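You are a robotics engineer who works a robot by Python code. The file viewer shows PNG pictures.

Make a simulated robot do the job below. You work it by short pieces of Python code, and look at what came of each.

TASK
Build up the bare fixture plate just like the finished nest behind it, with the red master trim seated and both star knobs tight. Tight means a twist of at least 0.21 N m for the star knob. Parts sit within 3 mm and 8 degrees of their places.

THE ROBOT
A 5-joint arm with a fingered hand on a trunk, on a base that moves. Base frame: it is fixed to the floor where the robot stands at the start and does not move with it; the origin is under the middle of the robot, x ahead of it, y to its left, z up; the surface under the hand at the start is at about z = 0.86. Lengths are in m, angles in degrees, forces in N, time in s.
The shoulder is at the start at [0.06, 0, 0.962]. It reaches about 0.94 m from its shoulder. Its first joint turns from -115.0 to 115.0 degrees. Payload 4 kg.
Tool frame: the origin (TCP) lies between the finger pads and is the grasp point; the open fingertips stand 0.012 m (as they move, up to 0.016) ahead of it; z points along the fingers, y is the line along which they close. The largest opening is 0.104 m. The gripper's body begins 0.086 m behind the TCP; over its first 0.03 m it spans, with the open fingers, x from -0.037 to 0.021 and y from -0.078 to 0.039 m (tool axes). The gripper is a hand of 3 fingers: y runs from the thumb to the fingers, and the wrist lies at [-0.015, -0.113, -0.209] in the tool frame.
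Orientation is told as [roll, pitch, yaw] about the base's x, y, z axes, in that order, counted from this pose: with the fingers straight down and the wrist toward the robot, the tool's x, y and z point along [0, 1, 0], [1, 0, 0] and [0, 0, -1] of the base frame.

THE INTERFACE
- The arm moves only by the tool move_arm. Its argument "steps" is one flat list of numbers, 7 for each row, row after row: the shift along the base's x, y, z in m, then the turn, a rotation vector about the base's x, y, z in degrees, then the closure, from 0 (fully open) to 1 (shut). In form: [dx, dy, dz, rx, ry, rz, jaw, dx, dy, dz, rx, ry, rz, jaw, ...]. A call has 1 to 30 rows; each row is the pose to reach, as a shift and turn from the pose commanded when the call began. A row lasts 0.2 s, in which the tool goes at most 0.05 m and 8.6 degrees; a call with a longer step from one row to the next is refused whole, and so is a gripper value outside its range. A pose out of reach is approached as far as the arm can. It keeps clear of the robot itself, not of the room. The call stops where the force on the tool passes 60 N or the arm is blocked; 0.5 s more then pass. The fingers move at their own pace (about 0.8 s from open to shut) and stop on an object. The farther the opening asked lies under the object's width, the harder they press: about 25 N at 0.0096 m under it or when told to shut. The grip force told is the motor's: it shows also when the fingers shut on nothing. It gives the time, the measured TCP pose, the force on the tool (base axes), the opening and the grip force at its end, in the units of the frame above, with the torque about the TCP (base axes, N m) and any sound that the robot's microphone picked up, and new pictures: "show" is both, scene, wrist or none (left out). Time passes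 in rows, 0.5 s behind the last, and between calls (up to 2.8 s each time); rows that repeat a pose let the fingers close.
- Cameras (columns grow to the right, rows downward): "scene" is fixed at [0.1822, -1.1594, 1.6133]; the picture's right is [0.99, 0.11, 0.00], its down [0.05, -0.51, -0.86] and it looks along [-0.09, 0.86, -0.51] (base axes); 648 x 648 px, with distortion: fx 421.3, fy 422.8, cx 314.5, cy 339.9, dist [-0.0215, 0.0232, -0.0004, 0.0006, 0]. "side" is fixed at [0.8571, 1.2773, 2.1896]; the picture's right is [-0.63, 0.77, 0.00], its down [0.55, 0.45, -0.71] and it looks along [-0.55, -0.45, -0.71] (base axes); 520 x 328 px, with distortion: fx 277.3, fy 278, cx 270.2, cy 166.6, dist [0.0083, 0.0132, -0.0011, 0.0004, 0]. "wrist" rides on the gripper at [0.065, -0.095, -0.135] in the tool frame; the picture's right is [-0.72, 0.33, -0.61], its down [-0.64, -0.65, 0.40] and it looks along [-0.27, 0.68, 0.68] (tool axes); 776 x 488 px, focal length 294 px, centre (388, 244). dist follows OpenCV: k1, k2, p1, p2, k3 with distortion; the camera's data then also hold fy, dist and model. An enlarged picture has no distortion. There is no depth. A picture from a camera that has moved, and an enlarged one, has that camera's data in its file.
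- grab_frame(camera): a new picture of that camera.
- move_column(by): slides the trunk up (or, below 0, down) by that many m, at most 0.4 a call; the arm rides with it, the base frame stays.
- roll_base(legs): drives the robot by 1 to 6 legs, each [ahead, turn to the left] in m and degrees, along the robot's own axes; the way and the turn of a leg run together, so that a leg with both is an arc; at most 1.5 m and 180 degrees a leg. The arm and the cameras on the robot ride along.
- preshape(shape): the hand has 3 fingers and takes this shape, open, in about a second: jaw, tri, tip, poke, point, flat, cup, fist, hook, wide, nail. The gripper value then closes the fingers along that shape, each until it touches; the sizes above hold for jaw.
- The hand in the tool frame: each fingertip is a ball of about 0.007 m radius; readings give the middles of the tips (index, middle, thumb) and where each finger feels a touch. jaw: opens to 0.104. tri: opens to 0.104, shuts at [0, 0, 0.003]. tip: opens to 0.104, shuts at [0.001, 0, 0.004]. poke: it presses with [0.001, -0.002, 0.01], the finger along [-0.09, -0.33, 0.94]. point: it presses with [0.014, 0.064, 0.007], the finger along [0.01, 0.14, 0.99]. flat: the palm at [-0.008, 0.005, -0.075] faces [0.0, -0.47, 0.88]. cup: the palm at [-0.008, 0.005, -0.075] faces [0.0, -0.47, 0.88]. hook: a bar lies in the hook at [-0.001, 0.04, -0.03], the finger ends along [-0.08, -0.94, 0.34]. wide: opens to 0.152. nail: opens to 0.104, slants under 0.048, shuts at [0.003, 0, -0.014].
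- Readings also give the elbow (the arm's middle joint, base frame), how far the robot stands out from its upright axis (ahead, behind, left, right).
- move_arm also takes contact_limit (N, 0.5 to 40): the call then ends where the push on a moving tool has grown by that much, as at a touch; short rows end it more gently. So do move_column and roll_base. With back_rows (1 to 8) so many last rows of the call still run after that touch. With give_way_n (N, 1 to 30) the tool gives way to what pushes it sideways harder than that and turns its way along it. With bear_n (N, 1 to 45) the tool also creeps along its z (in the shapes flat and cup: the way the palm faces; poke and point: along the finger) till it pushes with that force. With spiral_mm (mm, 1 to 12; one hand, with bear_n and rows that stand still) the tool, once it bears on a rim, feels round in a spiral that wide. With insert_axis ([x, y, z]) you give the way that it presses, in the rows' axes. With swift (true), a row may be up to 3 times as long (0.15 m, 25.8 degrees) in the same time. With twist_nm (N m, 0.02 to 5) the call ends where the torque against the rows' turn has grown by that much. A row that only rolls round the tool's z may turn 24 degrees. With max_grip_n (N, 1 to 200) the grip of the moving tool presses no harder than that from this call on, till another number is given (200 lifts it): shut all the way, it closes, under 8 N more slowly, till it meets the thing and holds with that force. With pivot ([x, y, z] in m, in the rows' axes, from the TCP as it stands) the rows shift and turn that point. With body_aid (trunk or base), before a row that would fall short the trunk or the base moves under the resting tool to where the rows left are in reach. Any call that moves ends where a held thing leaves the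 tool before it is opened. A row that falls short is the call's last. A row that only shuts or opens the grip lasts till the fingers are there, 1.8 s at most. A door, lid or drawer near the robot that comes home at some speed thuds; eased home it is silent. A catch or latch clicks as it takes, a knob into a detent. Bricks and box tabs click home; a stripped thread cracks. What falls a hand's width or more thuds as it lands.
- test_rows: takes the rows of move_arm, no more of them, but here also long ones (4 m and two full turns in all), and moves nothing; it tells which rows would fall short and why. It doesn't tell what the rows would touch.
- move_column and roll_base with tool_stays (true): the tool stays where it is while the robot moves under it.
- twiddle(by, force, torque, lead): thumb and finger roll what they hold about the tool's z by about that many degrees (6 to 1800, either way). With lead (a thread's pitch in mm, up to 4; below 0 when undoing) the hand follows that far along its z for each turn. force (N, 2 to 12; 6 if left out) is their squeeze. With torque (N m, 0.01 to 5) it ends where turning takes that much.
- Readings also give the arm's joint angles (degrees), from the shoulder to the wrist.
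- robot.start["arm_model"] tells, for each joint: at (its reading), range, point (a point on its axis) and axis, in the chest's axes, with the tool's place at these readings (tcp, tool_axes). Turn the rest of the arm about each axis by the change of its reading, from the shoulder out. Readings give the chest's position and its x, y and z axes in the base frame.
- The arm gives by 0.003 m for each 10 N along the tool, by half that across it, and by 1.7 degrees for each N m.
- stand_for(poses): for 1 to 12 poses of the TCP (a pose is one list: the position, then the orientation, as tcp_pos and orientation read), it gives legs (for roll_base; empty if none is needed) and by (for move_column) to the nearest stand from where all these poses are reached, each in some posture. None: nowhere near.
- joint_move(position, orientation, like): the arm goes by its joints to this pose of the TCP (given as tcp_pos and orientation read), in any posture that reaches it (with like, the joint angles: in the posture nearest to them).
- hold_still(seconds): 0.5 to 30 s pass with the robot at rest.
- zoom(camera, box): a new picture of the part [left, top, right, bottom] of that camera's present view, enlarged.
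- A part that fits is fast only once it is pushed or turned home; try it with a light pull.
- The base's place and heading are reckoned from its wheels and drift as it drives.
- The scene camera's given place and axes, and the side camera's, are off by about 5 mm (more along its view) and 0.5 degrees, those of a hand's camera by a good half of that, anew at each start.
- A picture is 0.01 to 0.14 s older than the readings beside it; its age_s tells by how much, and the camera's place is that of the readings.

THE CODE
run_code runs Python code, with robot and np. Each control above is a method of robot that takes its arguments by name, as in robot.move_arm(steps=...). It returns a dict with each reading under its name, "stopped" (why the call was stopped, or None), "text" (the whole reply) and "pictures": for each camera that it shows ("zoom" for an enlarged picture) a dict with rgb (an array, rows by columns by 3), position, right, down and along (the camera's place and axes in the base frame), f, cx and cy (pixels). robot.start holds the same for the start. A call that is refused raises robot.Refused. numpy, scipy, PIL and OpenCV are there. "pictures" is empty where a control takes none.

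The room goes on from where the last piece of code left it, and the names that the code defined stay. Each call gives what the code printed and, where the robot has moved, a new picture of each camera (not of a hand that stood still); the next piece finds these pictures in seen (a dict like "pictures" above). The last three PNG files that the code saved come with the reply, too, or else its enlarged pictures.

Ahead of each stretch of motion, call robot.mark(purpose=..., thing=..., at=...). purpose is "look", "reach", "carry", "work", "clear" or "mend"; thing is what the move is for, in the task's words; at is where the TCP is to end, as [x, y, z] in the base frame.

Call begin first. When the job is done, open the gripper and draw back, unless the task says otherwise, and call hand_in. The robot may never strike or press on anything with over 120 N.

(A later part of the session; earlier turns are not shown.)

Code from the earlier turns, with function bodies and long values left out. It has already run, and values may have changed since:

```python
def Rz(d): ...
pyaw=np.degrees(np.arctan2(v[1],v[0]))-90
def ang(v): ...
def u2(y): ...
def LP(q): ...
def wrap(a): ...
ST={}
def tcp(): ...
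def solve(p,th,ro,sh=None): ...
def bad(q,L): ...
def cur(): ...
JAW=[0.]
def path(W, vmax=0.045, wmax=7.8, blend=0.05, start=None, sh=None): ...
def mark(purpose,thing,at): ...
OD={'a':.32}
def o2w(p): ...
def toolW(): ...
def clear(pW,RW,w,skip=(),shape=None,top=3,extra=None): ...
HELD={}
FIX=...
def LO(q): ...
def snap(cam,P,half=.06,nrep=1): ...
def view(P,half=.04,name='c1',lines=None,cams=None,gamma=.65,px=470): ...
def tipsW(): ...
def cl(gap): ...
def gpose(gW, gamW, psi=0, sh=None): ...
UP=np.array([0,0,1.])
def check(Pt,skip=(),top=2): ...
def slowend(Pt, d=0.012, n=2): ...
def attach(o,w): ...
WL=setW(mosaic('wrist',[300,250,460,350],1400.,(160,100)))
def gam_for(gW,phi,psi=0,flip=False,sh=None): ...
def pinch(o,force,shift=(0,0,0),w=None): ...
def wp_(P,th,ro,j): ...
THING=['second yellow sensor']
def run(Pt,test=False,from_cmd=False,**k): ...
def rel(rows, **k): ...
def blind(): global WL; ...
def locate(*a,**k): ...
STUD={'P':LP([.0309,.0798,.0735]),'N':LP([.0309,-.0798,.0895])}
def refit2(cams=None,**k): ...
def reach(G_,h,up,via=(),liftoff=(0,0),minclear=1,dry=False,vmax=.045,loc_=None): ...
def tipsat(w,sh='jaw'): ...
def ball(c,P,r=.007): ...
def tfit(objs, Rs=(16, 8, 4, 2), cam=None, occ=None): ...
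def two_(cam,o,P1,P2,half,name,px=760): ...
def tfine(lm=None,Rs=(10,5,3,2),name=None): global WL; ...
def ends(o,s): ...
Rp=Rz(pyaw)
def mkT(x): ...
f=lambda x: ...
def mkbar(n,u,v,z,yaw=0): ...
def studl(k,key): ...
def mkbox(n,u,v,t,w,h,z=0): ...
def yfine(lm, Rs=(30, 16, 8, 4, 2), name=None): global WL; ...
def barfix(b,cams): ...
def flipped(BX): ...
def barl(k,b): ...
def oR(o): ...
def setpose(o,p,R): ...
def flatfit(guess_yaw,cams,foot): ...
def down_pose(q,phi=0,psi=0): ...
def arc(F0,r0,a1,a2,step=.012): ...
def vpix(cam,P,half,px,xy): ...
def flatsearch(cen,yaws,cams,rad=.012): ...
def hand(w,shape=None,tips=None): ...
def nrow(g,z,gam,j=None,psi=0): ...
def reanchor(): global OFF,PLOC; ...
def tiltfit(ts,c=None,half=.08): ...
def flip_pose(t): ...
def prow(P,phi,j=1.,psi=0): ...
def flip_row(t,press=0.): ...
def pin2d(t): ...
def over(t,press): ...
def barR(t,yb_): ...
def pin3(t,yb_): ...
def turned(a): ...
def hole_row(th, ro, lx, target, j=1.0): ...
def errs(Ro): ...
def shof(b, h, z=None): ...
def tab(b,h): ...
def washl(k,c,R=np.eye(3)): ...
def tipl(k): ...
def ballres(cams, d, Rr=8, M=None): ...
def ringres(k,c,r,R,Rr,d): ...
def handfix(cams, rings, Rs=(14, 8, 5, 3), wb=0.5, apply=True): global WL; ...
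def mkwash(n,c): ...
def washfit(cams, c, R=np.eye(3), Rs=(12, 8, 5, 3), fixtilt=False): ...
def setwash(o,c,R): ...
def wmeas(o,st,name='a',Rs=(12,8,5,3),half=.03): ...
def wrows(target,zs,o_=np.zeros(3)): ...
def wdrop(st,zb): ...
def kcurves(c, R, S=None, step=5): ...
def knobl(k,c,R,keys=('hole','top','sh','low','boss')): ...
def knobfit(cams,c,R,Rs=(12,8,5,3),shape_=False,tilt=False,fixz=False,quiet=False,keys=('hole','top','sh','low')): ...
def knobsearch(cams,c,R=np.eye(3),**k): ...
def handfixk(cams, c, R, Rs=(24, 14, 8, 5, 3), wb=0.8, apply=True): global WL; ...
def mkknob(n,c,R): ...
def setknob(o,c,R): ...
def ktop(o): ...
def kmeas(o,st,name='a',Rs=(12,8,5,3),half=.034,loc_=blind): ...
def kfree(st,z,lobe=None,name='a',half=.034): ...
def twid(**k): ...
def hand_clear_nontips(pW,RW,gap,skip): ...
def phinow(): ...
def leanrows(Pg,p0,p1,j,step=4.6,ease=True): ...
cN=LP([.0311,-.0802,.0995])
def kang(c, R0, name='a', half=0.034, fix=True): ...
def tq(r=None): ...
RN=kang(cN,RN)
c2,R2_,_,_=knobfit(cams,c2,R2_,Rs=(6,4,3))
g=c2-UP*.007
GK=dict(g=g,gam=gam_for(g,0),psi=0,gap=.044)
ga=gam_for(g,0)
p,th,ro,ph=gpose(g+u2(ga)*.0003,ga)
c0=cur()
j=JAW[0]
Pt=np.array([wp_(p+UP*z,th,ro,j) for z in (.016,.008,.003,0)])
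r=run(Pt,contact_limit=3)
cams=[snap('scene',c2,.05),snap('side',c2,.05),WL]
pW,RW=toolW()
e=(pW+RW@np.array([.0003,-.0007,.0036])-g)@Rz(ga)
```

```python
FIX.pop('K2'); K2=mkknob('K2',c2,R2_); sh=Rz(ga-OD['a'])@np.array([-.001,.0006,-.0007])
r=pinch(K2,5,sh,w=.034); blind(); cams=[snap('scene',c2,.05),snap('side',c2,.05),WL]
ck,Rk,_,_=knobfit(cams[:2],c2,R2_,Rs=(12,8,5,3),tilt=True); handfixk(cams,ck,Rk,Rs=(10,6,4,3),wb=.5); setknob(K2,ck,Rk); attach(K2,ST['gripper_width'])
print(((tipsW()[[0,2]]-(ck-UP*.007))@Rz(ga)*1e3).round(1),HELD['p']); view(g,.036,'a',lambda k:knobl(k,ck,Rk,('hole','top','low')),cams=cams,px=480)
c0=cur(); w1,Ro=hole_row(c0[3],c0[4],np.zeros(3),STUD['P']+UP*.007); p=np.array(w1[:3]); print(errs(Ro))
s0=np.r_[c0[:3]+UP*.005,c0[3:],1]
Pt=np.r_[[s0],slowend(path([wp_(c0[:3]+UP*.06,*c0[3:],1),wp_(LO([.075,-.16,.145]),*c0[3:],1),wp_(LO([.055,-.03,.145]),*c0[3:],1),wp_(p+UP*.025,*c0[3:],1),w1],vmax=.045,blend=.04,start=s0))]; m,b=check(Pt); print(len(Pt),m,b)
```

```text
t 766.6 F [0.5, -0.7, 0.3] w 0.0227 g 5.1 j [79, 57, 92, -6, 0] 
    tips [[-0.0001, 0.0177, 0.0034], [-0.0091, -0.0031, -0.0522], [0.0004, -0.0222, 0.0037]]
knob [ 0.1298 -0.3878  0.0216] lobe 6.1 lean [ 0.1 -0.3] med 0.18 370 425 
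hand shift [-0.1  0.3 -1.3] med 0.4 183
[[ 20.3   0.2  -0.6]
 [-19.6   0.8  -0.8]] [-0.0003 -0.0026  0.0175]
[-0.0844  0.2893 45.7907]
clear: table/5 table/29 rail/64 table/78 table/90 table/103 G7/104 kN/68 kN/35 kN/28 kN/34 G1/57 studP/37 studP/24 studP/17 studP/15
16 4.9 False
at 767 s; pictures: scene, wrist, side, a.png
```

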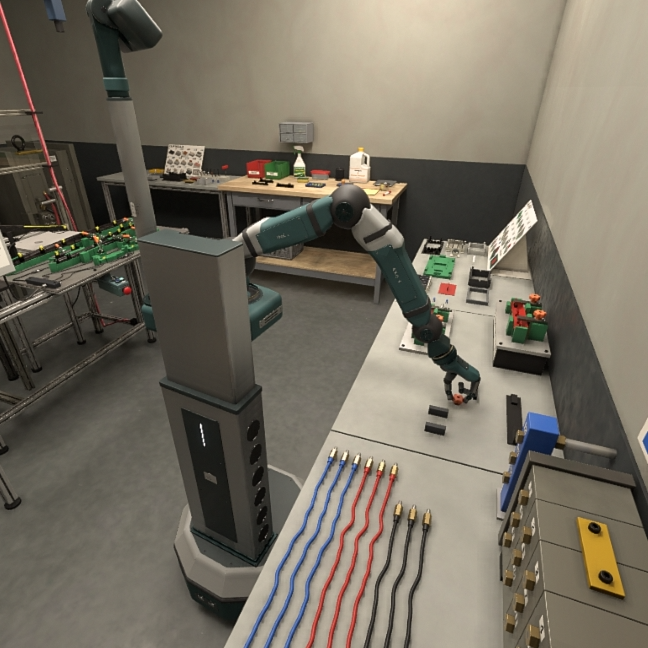

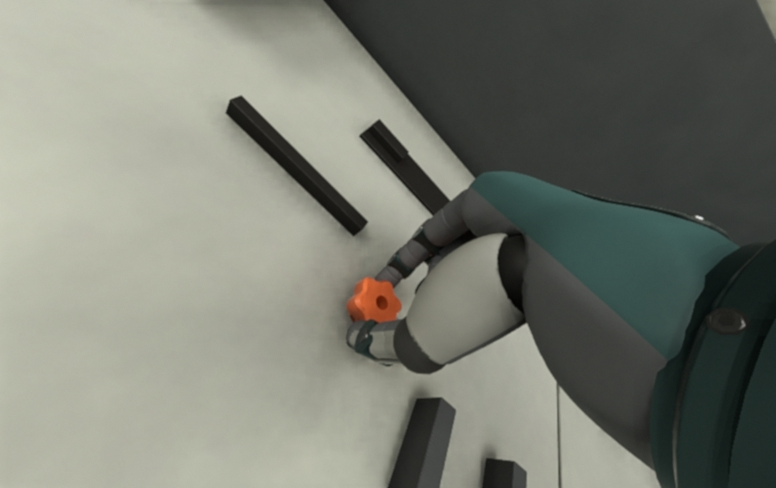

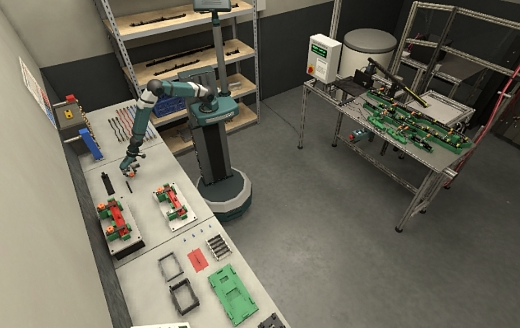

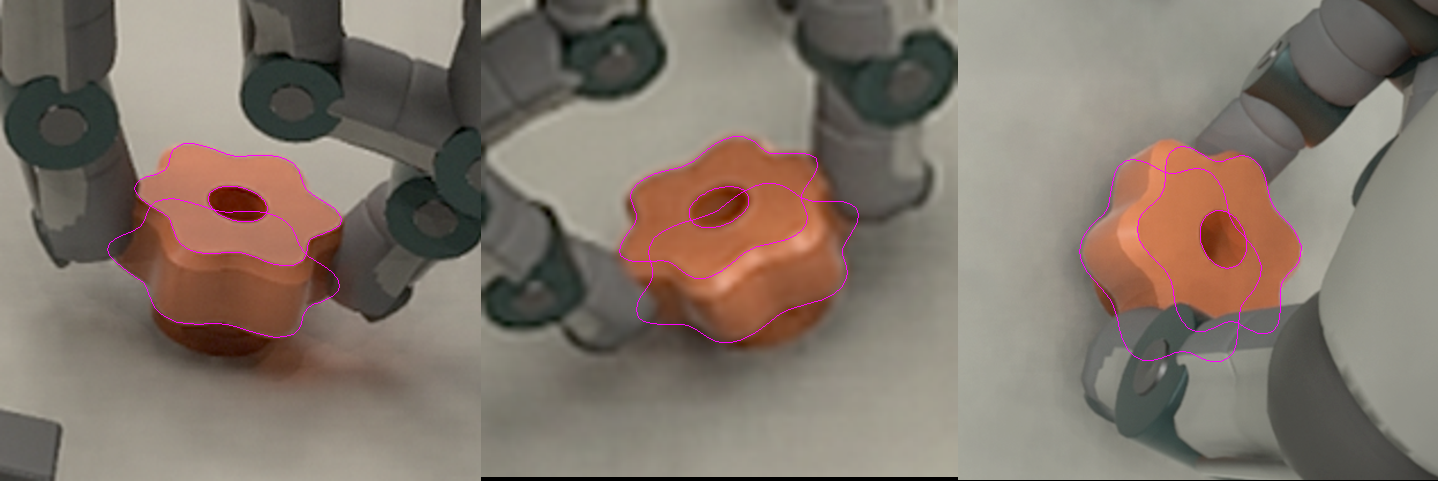

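```python
assert m>3 and not b
mark('carry',THING[0],p-UP*.014); r=run(Pt); kmeas(K2,'P',Rs=(24,14,8,5,3),loc_=lambda:locate(False,Rs=(16,8,4,2))); print(HELD['p'])
```

```text
t 770.2 F [0.3, 0.6, -0.1] w 0.0223 g 5.0 j [39, 64, 59, 20, 0] 
tool corr [-0.5  0.6  0.3] [ 0.5  -0.19  0.31] dz 1.6 base [-0.4989 -0.5147] 83.71
knob [0.0316 0.0808 0.1012] lobe 45.7 lean [0.2 0.6] med 0.28 338 420 
bottom off stud tip [0.7 0.8 6.1]
[-0.0009 -0.0016  0.019 ]
at 770 s; pictures: scene, wrist, side, c0.png, a.png
```

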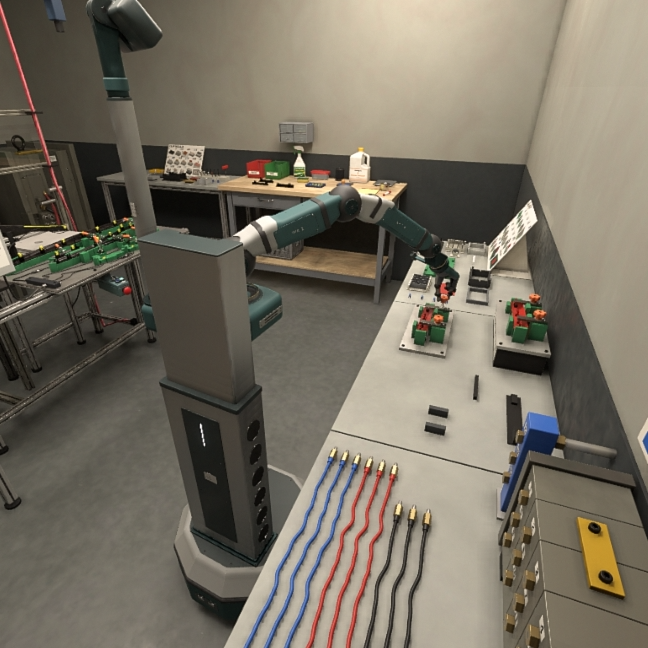

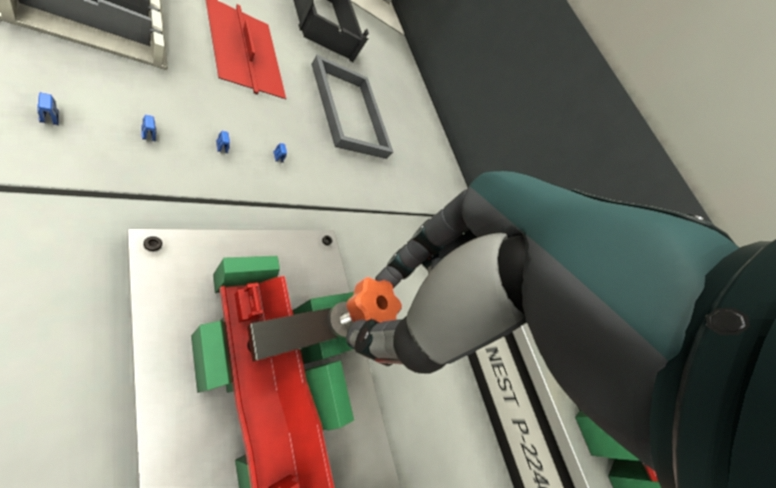

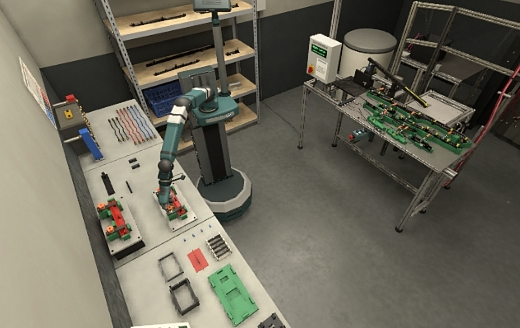

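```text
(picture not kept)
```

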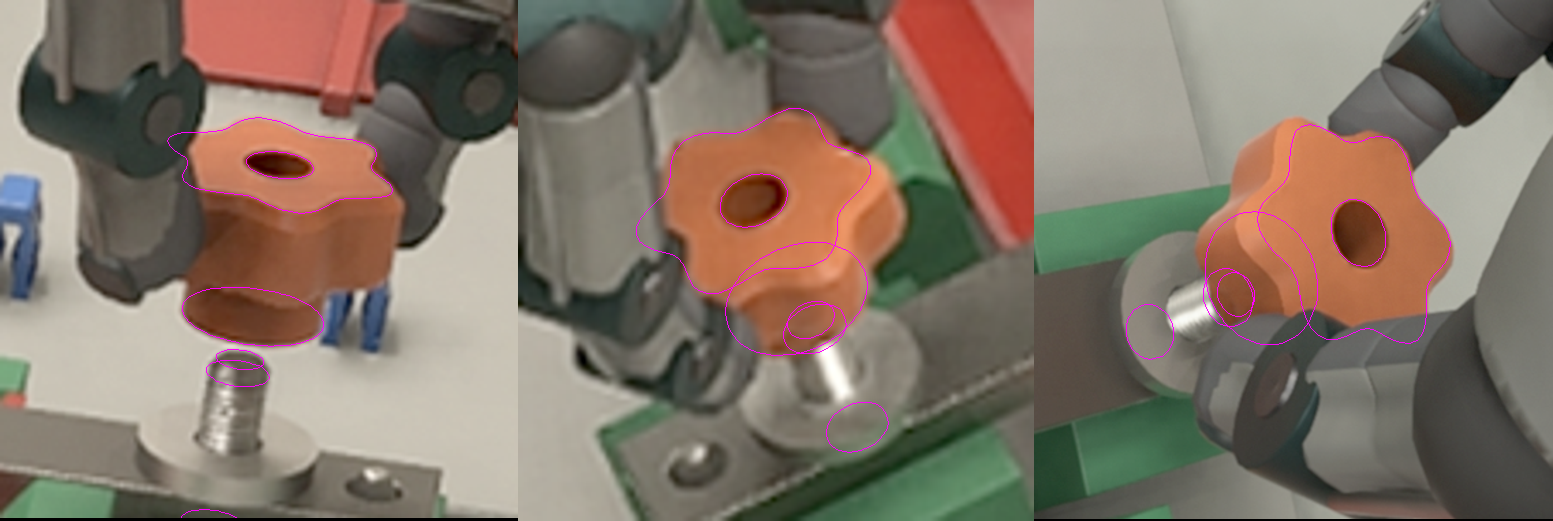

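```python
Pt=wrows(STUD['P'],(.0045,.0025,.0005,-.001,-.0025,-.004,-.0055,-.007,-.0085,-.010),Rp@np.array([.0001,0,0])); r=run(Pt,contact_limit=2.5); print(r['stopped'],np.array(r['wrist_force'])@Rz(pyaw-OD['a']),r.get('heard')); kmeas(K2,'P'); print(HELD['p'],ST['fingertips'])
pW,RW=toolW(); print(clear(pW-UP*.005,RW,.048,('K2','studP'),top=3))
```

```text
t 772.6 F [-0.6, 2.0, -1.1] w 0.0222 g 5.6 j [39, 65, 59, 19, 0] STOP stopped in row 10: the force on the tool changed by as much as was ask
stopped in row 10: the force on the tool changed by as much as was asked; the commanded pose now lies on the row's line, as far along as the tool got [-1.2676  1.6593 -1.1   ] None
knob [0.0312 0.0795 0.0885] lobe 45.1 lean [ 0.1 -0.1] med 0.18 355 420 
bottom off stud tip [ 0.2 -0.3 -6.7]
[-0.0003 -0.0023  0.021 ] [[-0.0001, 0.0177, 0.0034], [-0.0077, -0.0018, -0.0571], [0.0012, -0.0219, 0.0032]]
[(9.4, 'G1', 40), (18.0, 'B1', 40), (18.4, 'wP', 40)]
at 773 s; pictures: scene, wrist, side, a.png
```

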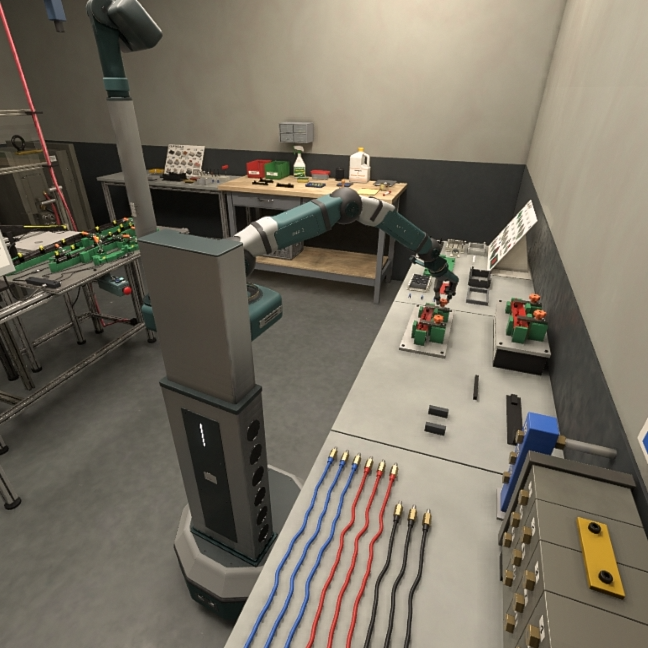

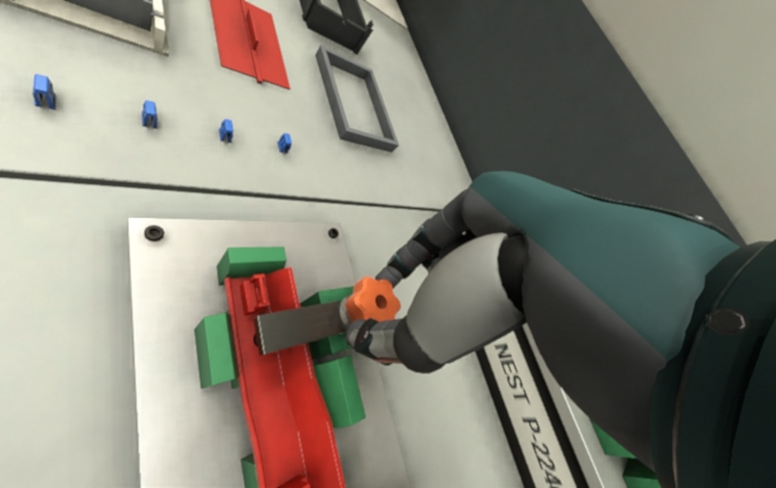

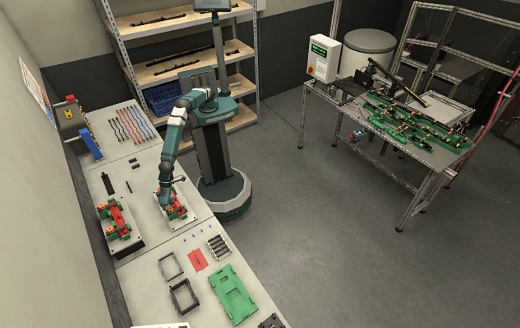

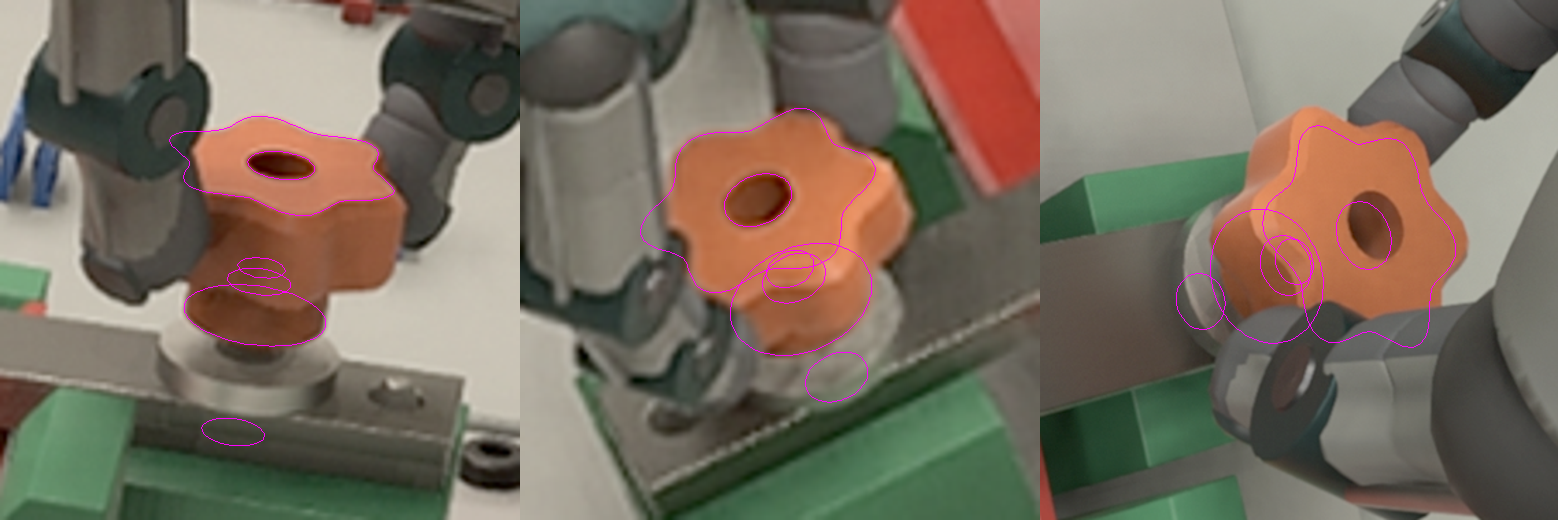

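```python
mark('work',THING[0],tcp()[0]-UP*.005); r=twid(by=100,force=6,torque=.15,lead=1.75); print(r['fingertips'],r['touch']); ck,Rk=kfree('P',.0882)
```

```text
8.9 s {'stopped': None, 'fingers rolled': 99.0, 'strokes': 4, 'heard': None, 'wrist_force': [-0.5, -0.6, 0.2], 'ft_torque': [0.0, 0.02, 0.04], 'gripper_width': 0.0271, 'grasp_force': 0.1}
Traceback (most recent call last):
  File "code335", line 1, in <module>
    mark('work',THING[0],tcp()[0]-UP*.005); r=twid(by=100,force=6,torque=.15,lead=1.75); print(r['fingertips'],r['touch']); ck,Rk=kfree('P',.0882)
                                                                                                               ~^^^^^^^^^
KeyError: 'touch'
at 782 s; pictures: scene, wrist, side
```

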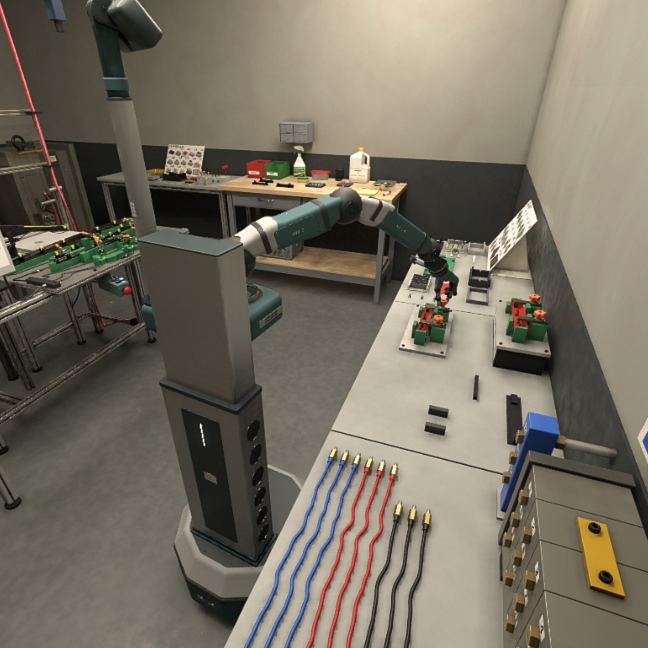

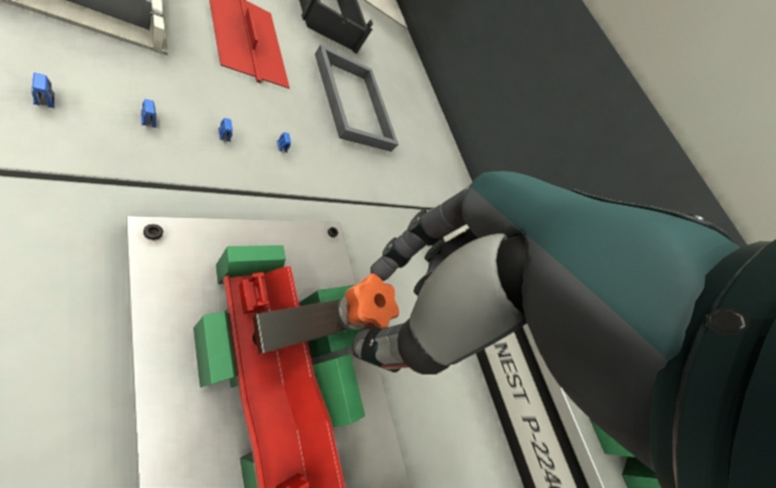

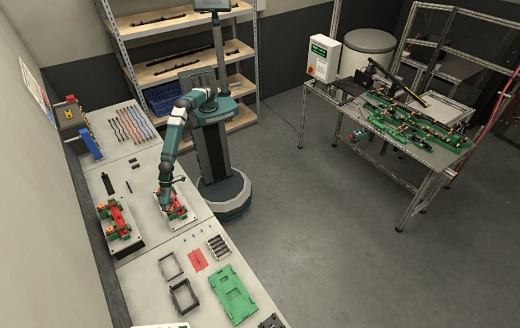

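```python
print(r['fingertips']); ck,Rk=kfree('P',.0882)
```

```text
[[0.0074, 0.0215, 0.0046], [-0.0078, -0.0032, -0.0498], [-0.0062, -0.025, 0.0029]]
knob [0.0312 0.0795 0.088 ] lobe 23.2 lean [ 0.1 -0. ] med 0.17 349 403 
hand shift [ 0.  -0.  -3.2] med 0.33 198
tips [[23.5, 6.2, -8.5], [-23.0, -7.4, -6.5]] tcp [ 2.  -1.2 -3.7] tool lean [0.3 0.1]
at 782 s; pictures: a.png
```

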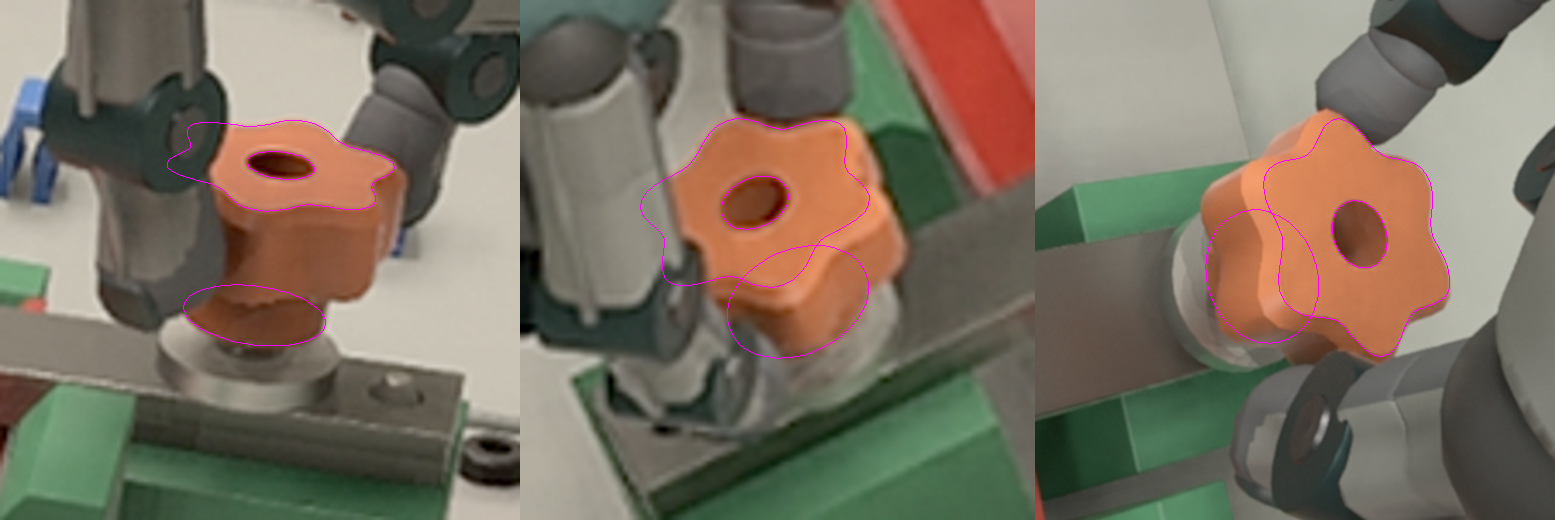

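```python
r=twid(by=1100,force=6,lead=1.75); print(r['text'][-200:],r['fingertips']); ck,Rk=kfree('P',.084)
```

```text
50.0 s {'stopped': 'it turns too hard, or the strokes slip, at about 0.13 N m', 'fingers rolled': 978.0, 'strokes': 24, 'heard': None, 'wrist_force': [-0.3, -0.1, 0.3], 'ft_torque': [-0.01, -0.01, 0.04], 'gripper_width': 0.0355, 'grasp_force': 0.1}
399, 1.2181]
chest axes: [[0.4536, 0.8912, -0.0001], [-0.8912, 0.4536, 0.0001], [0.0001, 0.0, 1.0]]
fingers rolled: 978.0
strokes: 24
stopped: it turns too hard, or the strokes slip, at about 0.13 N m [[-0.0001, 0.0241, 0.0046], [-0.0087, -0.0032, -0.0491], [0.0018, -0.0274, 0.0034]]
knob [0.0311 0.0797 0.0833] lobe 56.4 lean [ 0.2 -0.1] med 0.2 385 429 
hand shift [ 0.5  0.3 -0.1] med 0.35 198
tips [[26.0, -1.1, -8.3], [-25.5, 0.8, -6.9]] tcp [ 2.  -1.  -3.6] tool lean [0.3 0. ]
at 832 s; pictures: scene, wrist, side, a.png
```

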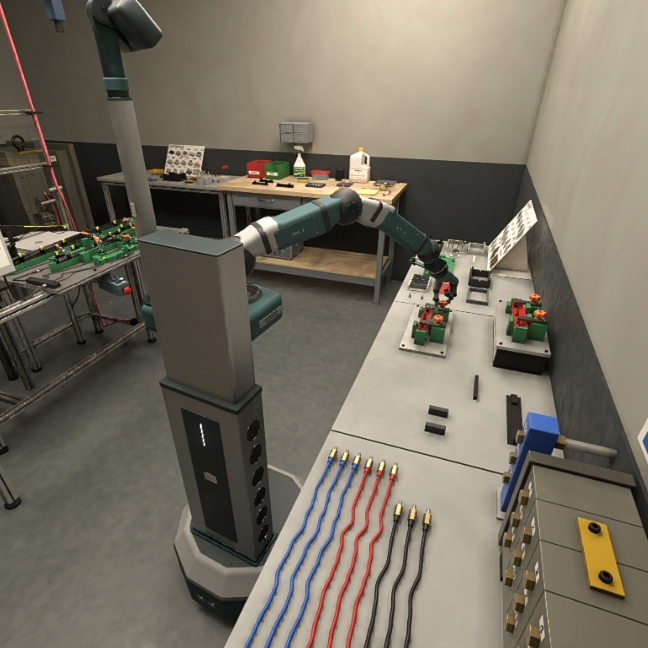

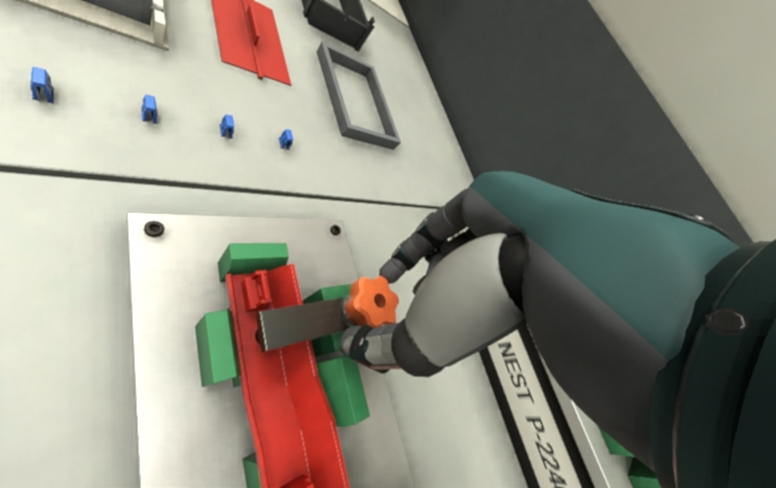

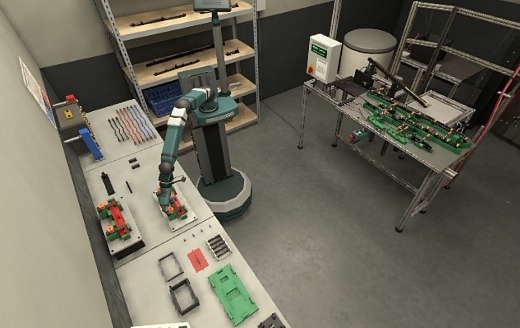

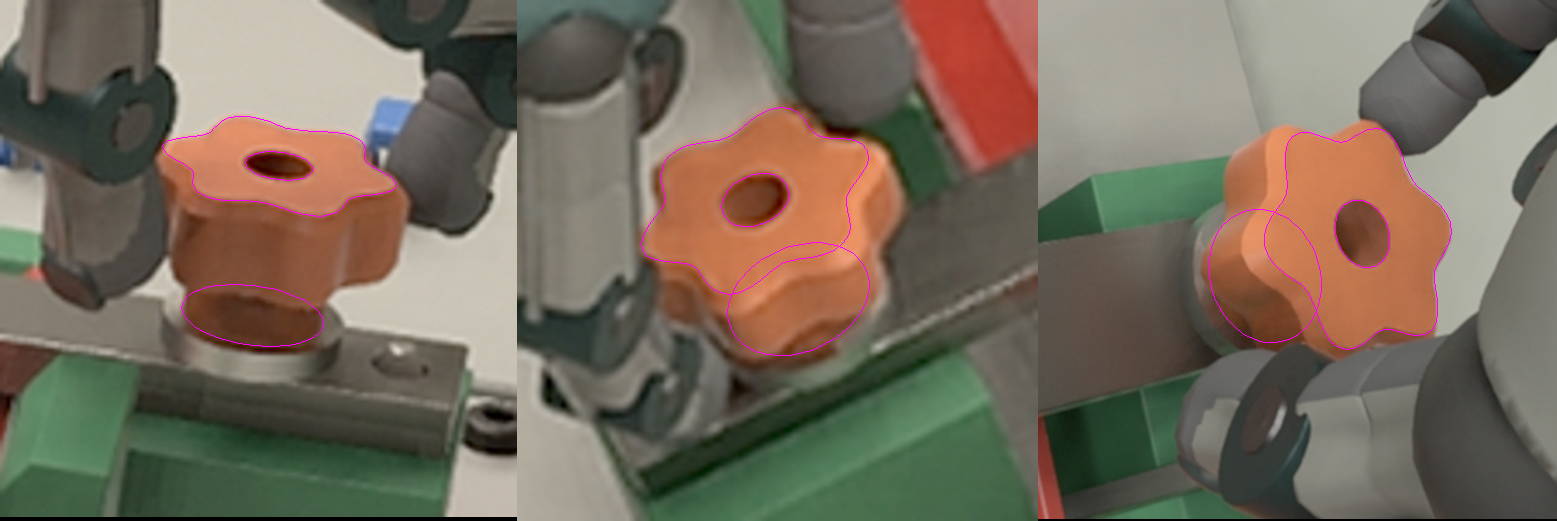

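```python
cP=LP([.0311,.0797,.0833]); RP=Rz(pyaw+56.4); Pg=cP-UP*.0068; ck=cP; okk=True
for ph in (-25,-20,-10,0,10,20):
    w=prow(Pg,ph); R,q,L,az=solve(np.array(w[:3]),w[3],w[4]); pW,RW=o2w(np.array(w[:3])),Rz(OD['a'])@R; cc=clear(pW,RW,.043,('K2','studP'),top=2)
    print(ph,'gam',round(wrap(ang(RW[:,1])-pyaw),1),np.round(q).astype(int),round(L,3),bad(q,L),cc); okk&=cc[0][0]>3 and not bad(q,L)
assert okk
Pt=leanrows(Pg,phinow(),-20,cl(.041)); mark('work',THING[0],Pt[-1,:3]); r=run(Pt); RP=kang(cP,RP); tq()
```

```text
-25 gam 75.8 [ 37  63  68   6 -38] 0.617 [] [(6.6, 'G1', 40), (14.4, 'wP', 0)]
-20 gam 70.6 [ 38  64  65  10 -31] 0.625 [] [(6.0, 'G1', 40), (14.4, 'wP', 0)]
-10 gam 58.3 [ 38  65  61  16 -16] 0.637 [] [(5.8, 'G1', 40), (14.6, 'wP', 0)]
0 gam 44.5 [39 65 60 18  0] 0.638 [] [(6.4, 'G1', 40), (14.4, 'B1', 0)]
10 gam 30.8 [40 64 63 14 16] 0.63 [] [(8.8, 'G1', 40), (12.7, 'B1', 0)]
20 gam 18.8 [41 63 69  7 31] 0.615 [] [(12.2, 'B1', 0), (12.4, 'G1', 40)]
t 833.2 F [-0.5, -0.1, -0.9] w 0.0403 g 0.1 j [38, 64, 65, 10, -31] 
lobe 55.8 score 183 off [0.  0.1 0. ]
hand shift [-0.7 -0.  -0.6] med 0.28 169
gam 70.6 phi -20.0 tips [[27.3, 0.7, -7.7], [-28.6, 1.4, -7.7]]
   T(along pinch, across, z) [ 0.021 -0.009  0.01 ] F [-0.4  0.3 -0.9] grip 0.1 w 0.0403 None
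at 833 s; pictures: scene, wrist, side, a.png
```

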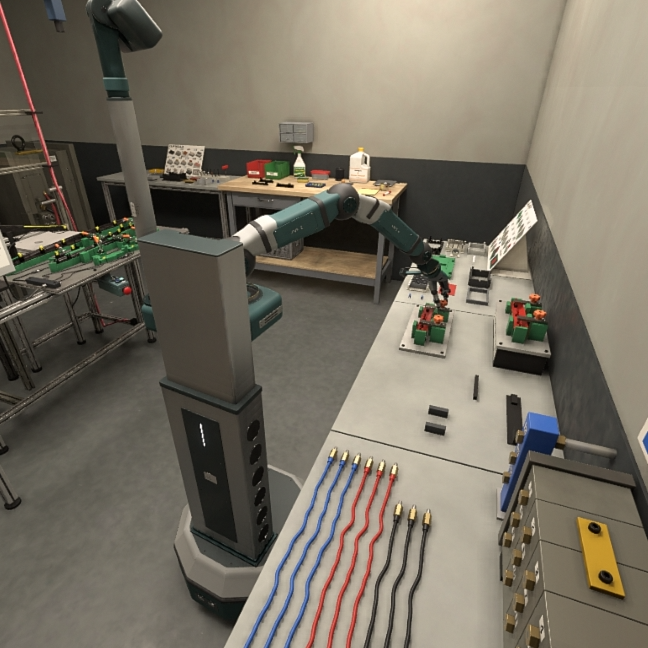

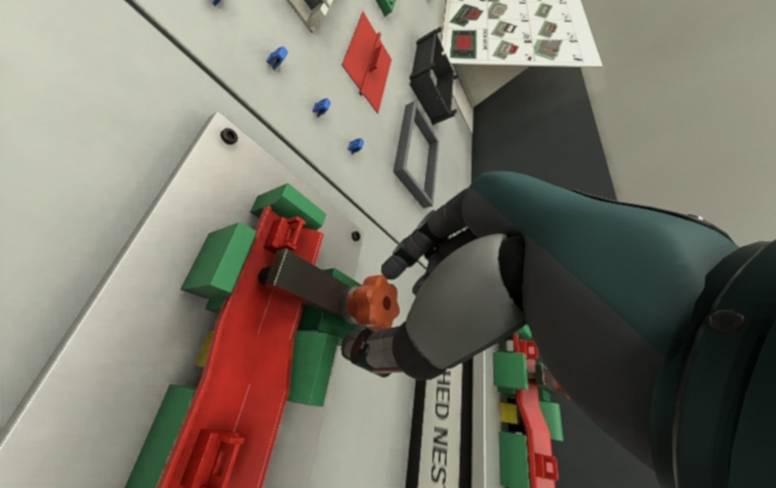

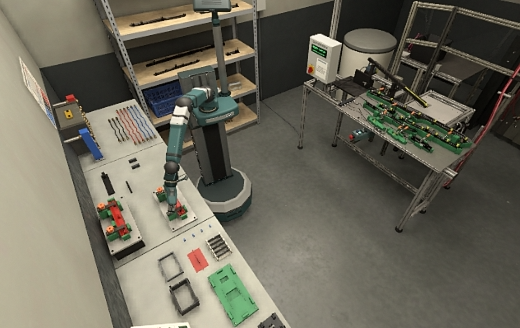

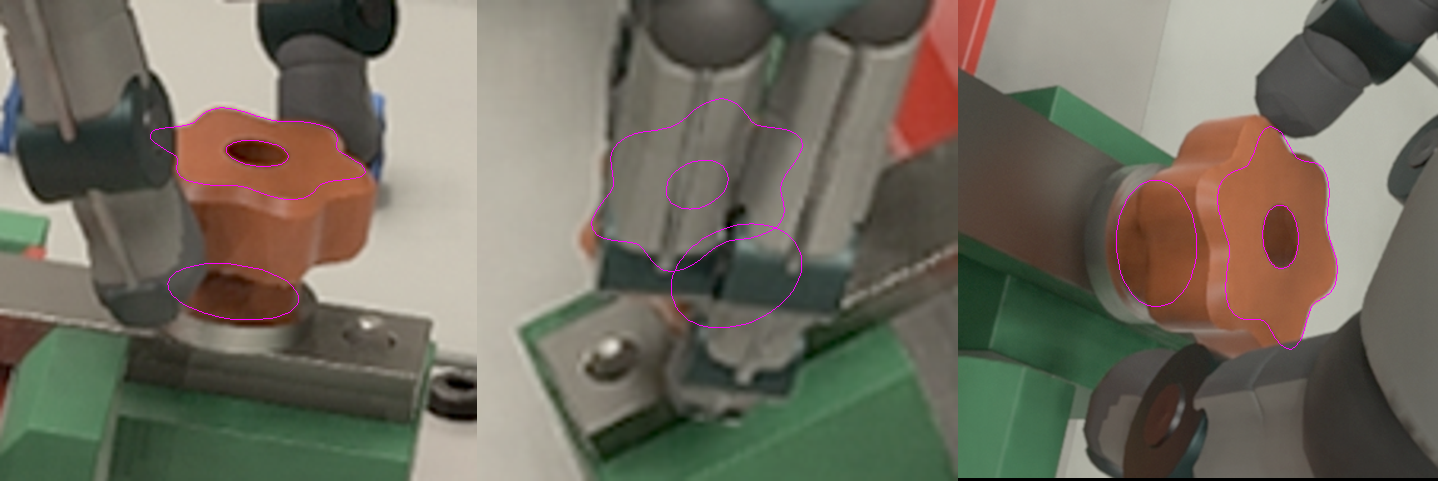

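```python
ga=ang(toolW()[1][:,1]); Pq=Pg-u2(ga+90)*.0005
Pt=np.array([prow(Pq,-20,cl(.034))]+[prow(Pq,-20,1)]*3); r=run(Pt,max_grip_n=200); tq(r)
Pt=leanrows(Pq,-20,6,1,step=1.7,ease=False); r=run(Pt,twist_nm=.25); tq(r); print(r['fingertips'],r.get('touch')); RP=kang(cP,Rz(-12)@RP)
```

```text
t 834.9 F [2.3, -1.1, 0.7] w 0.0257 g 25.2 j [38, 64, 65, 10, -31] 
    err [ 1.8 -0.8 -1.4] [ 0.4 -0.2 -0.3]
   T(along pinch, across, z) [ 0.006 -0.192 -0.1  ] F [ 0.7 -2.5  0.7] grip 25.2 w 0.0257 None
t 840.2 F [0.5, -5.2, -4.4] w 0.0223 g 25.0 j [40, 65, 62, 16, 9] 
    err [-1.6 -0.5 -2. ] [-0.4 -0.2  0.7]
   T(along pinch, across, z) [-0.056 -0.015  0.2  ] F [-1.  -5.1 -4.4] grip 25.0 w 0.0223 None
[[0.0032, 0.0186, 0.0053], [-0.0093, -0.0039, -0.0584], [0.0012, -0.0185, 0.0032]] [[0.0028, 0.0152, 0.0039], None, [0.0009, -0.0126, 0.0031]]
lobe 40.4 score 179 off [ 0.  -0.2  0. ]
hand shift [0.5 0.2 1.4] med 0.33 151
gam 36.8 phi 5.6 tips [[18.5, 3.7, -9.1], [-18.6, 1.5, -7.3]]
at 840 s; pictures: scene, wrist, side, a.png
```

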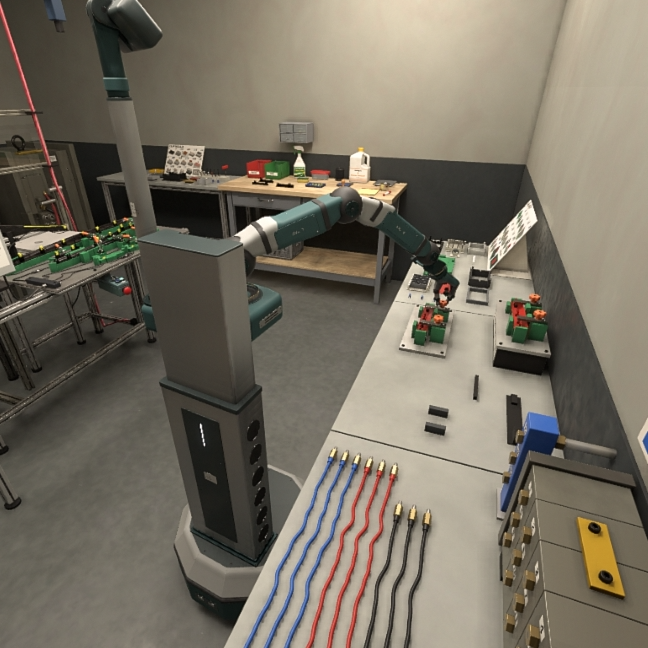

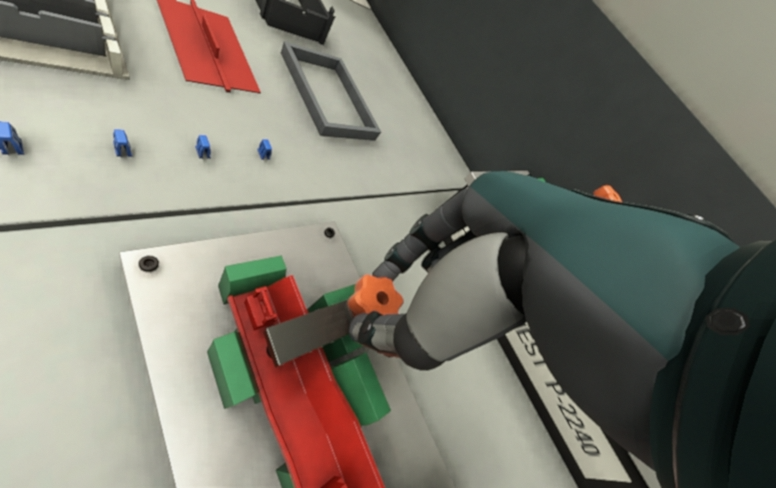

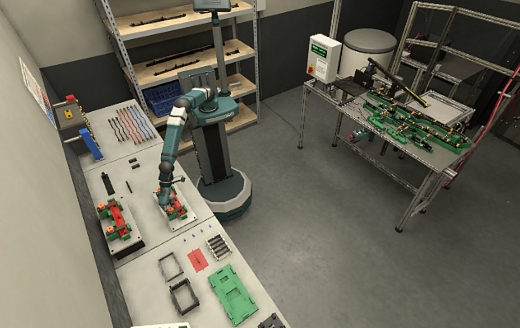

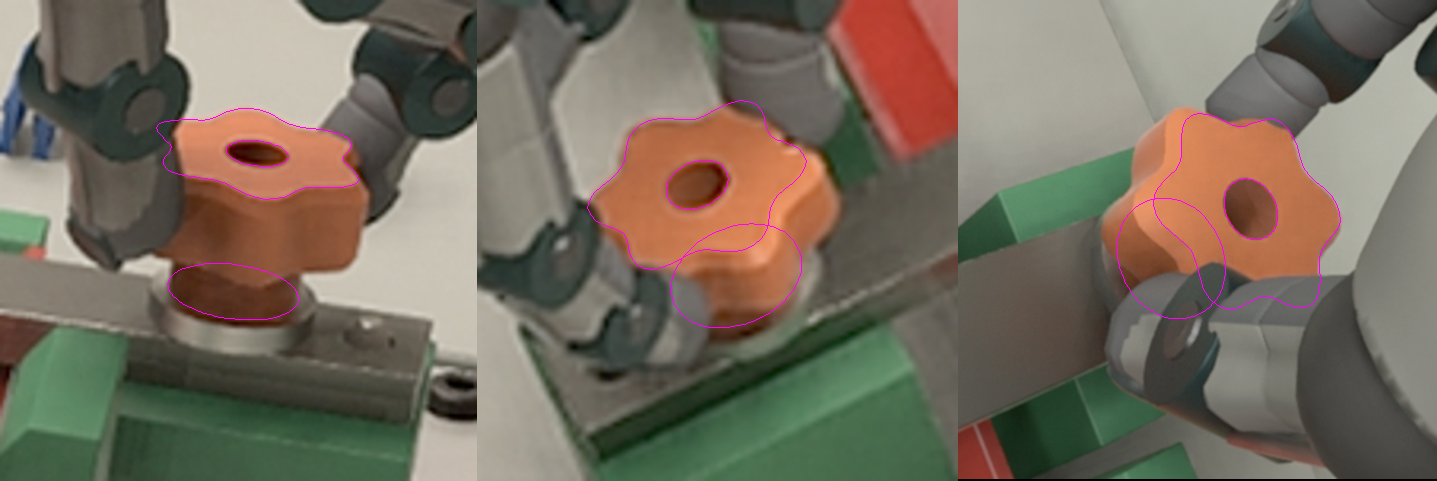

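```python
c0=cur(); A=np.array(prow(Pg,phinow(),1)); al=[1.6,3.2,4.8,6.4,8,9.6,11.2,12,12]; Pt=np.array([np.r_[c0,0]+np.array(prow(Pg,phinow()+a,1))-A*[1,1,1,1,1,0] for a in al])
Pt[:,:3]+=(np.array(al)/12)[:,None]*(Rz(ang(tcp()[1][:,1]))@np.array([0,-.001,0]))
r=run(Pt,twist_nm=.16); tq(r); print(r['fingertips'],r.get('touch')); RP=kang(cP,Rz(-12)@RP)
```

```text
t 842.3 F [-0.1, -0.7, -5.7] w 0.0215 g 24.7 j [40, 63, 68, 9, 28] 
    err [-2.1  3.2 -0.4] [ 0.  -0.1  0.2]
   T(along pinch, across, z) [-0.092 -0.118  0.36 ] F [-0.1 -0.7 -5.7] grip 24.7 w 0.0215 None
[[-0.0001, 0.019, 0.0048], [-0.0093, -0.0039, -0.0584], [0.0041, -0.0178, 0.0029]] [[0.0002, 0.0147, 0.0041], None, [0.0038, -0.0131, 0.0027]]
lobe 22.1 score 194 off [ 0.  -0.3  0. ]
hand shift [ 1.  -1.   0.4] med 0.27 151
gam 21.7 phi 17.6 tips [[19.0, 2.0, -8.8], [-17.8, 5.4, -5.8]]
at 842 s; pictures: scene, wrist, side, a.png
```

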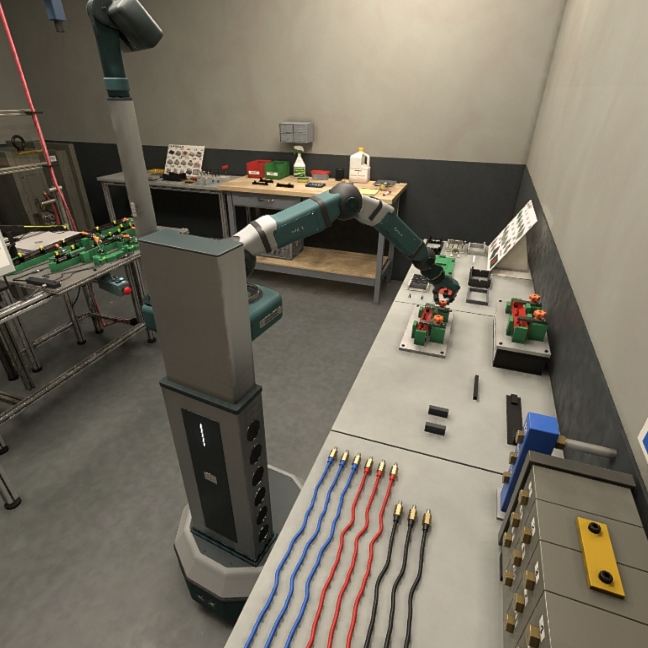

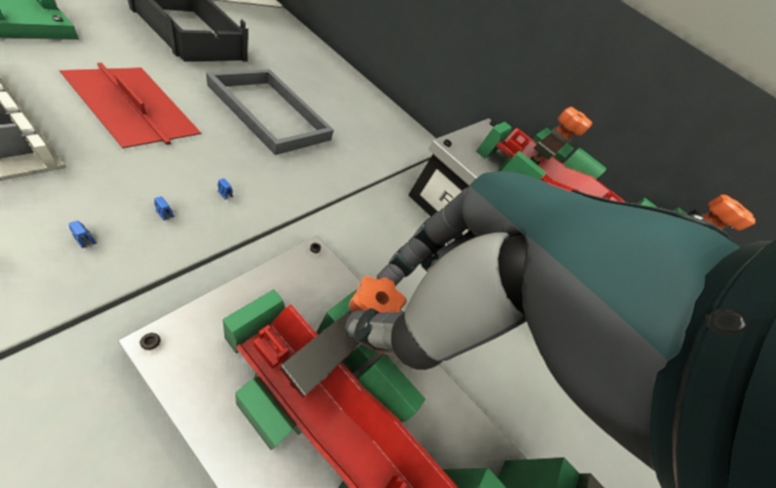

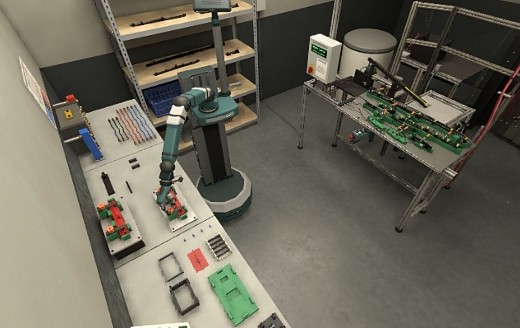

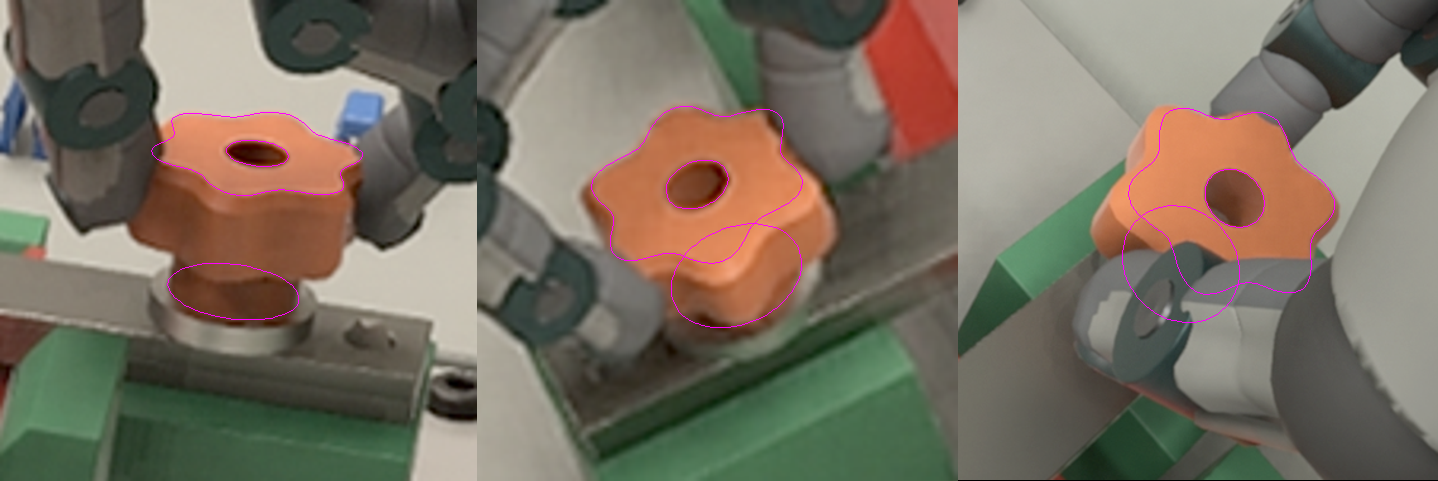

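```python
FIX['kP']=dict(n='kP',k='cyl',x=cP[0],y=cP[1],z=cP[2]-.0217,r=.0168,h=.0217)
c0=cur(); j=cl(.048); pe,the,roe=down_pose([-.15,-.16,.21]); s0=np.r_[c0[:3]+UP*.003,c0[3:],j]
Pt=np.r_[[np.r_[c0,j],np.r_[c0,j],s0],slowend(path([wp_(c0[:3]+UP*.075,*c0[3:],j),wp_(pe,the,roe,0.)],vmax=.04,blend=.04,start=s0))]; m,b=check(Pt); assert m>2 and not b
mark('clear',THING[0],pe); r=run(Pt); print(r.get('heard'),r['gripper_width'])
```

```text
clear: kP/6 kP/6 kP/6 kP/14 kP/48 kP/68 kP/79 kP/100 kN/98 kN/103 kN/116 B2/134 G3/147 G3/150 G3/152
t 846.3 F [-0.7, -0.3, -0.9] w 0.0942 g 0.0 j [45, 10, 133, 1, 0] 
None 0.0942
at 847 s; pictures: scene, wrist, side
```

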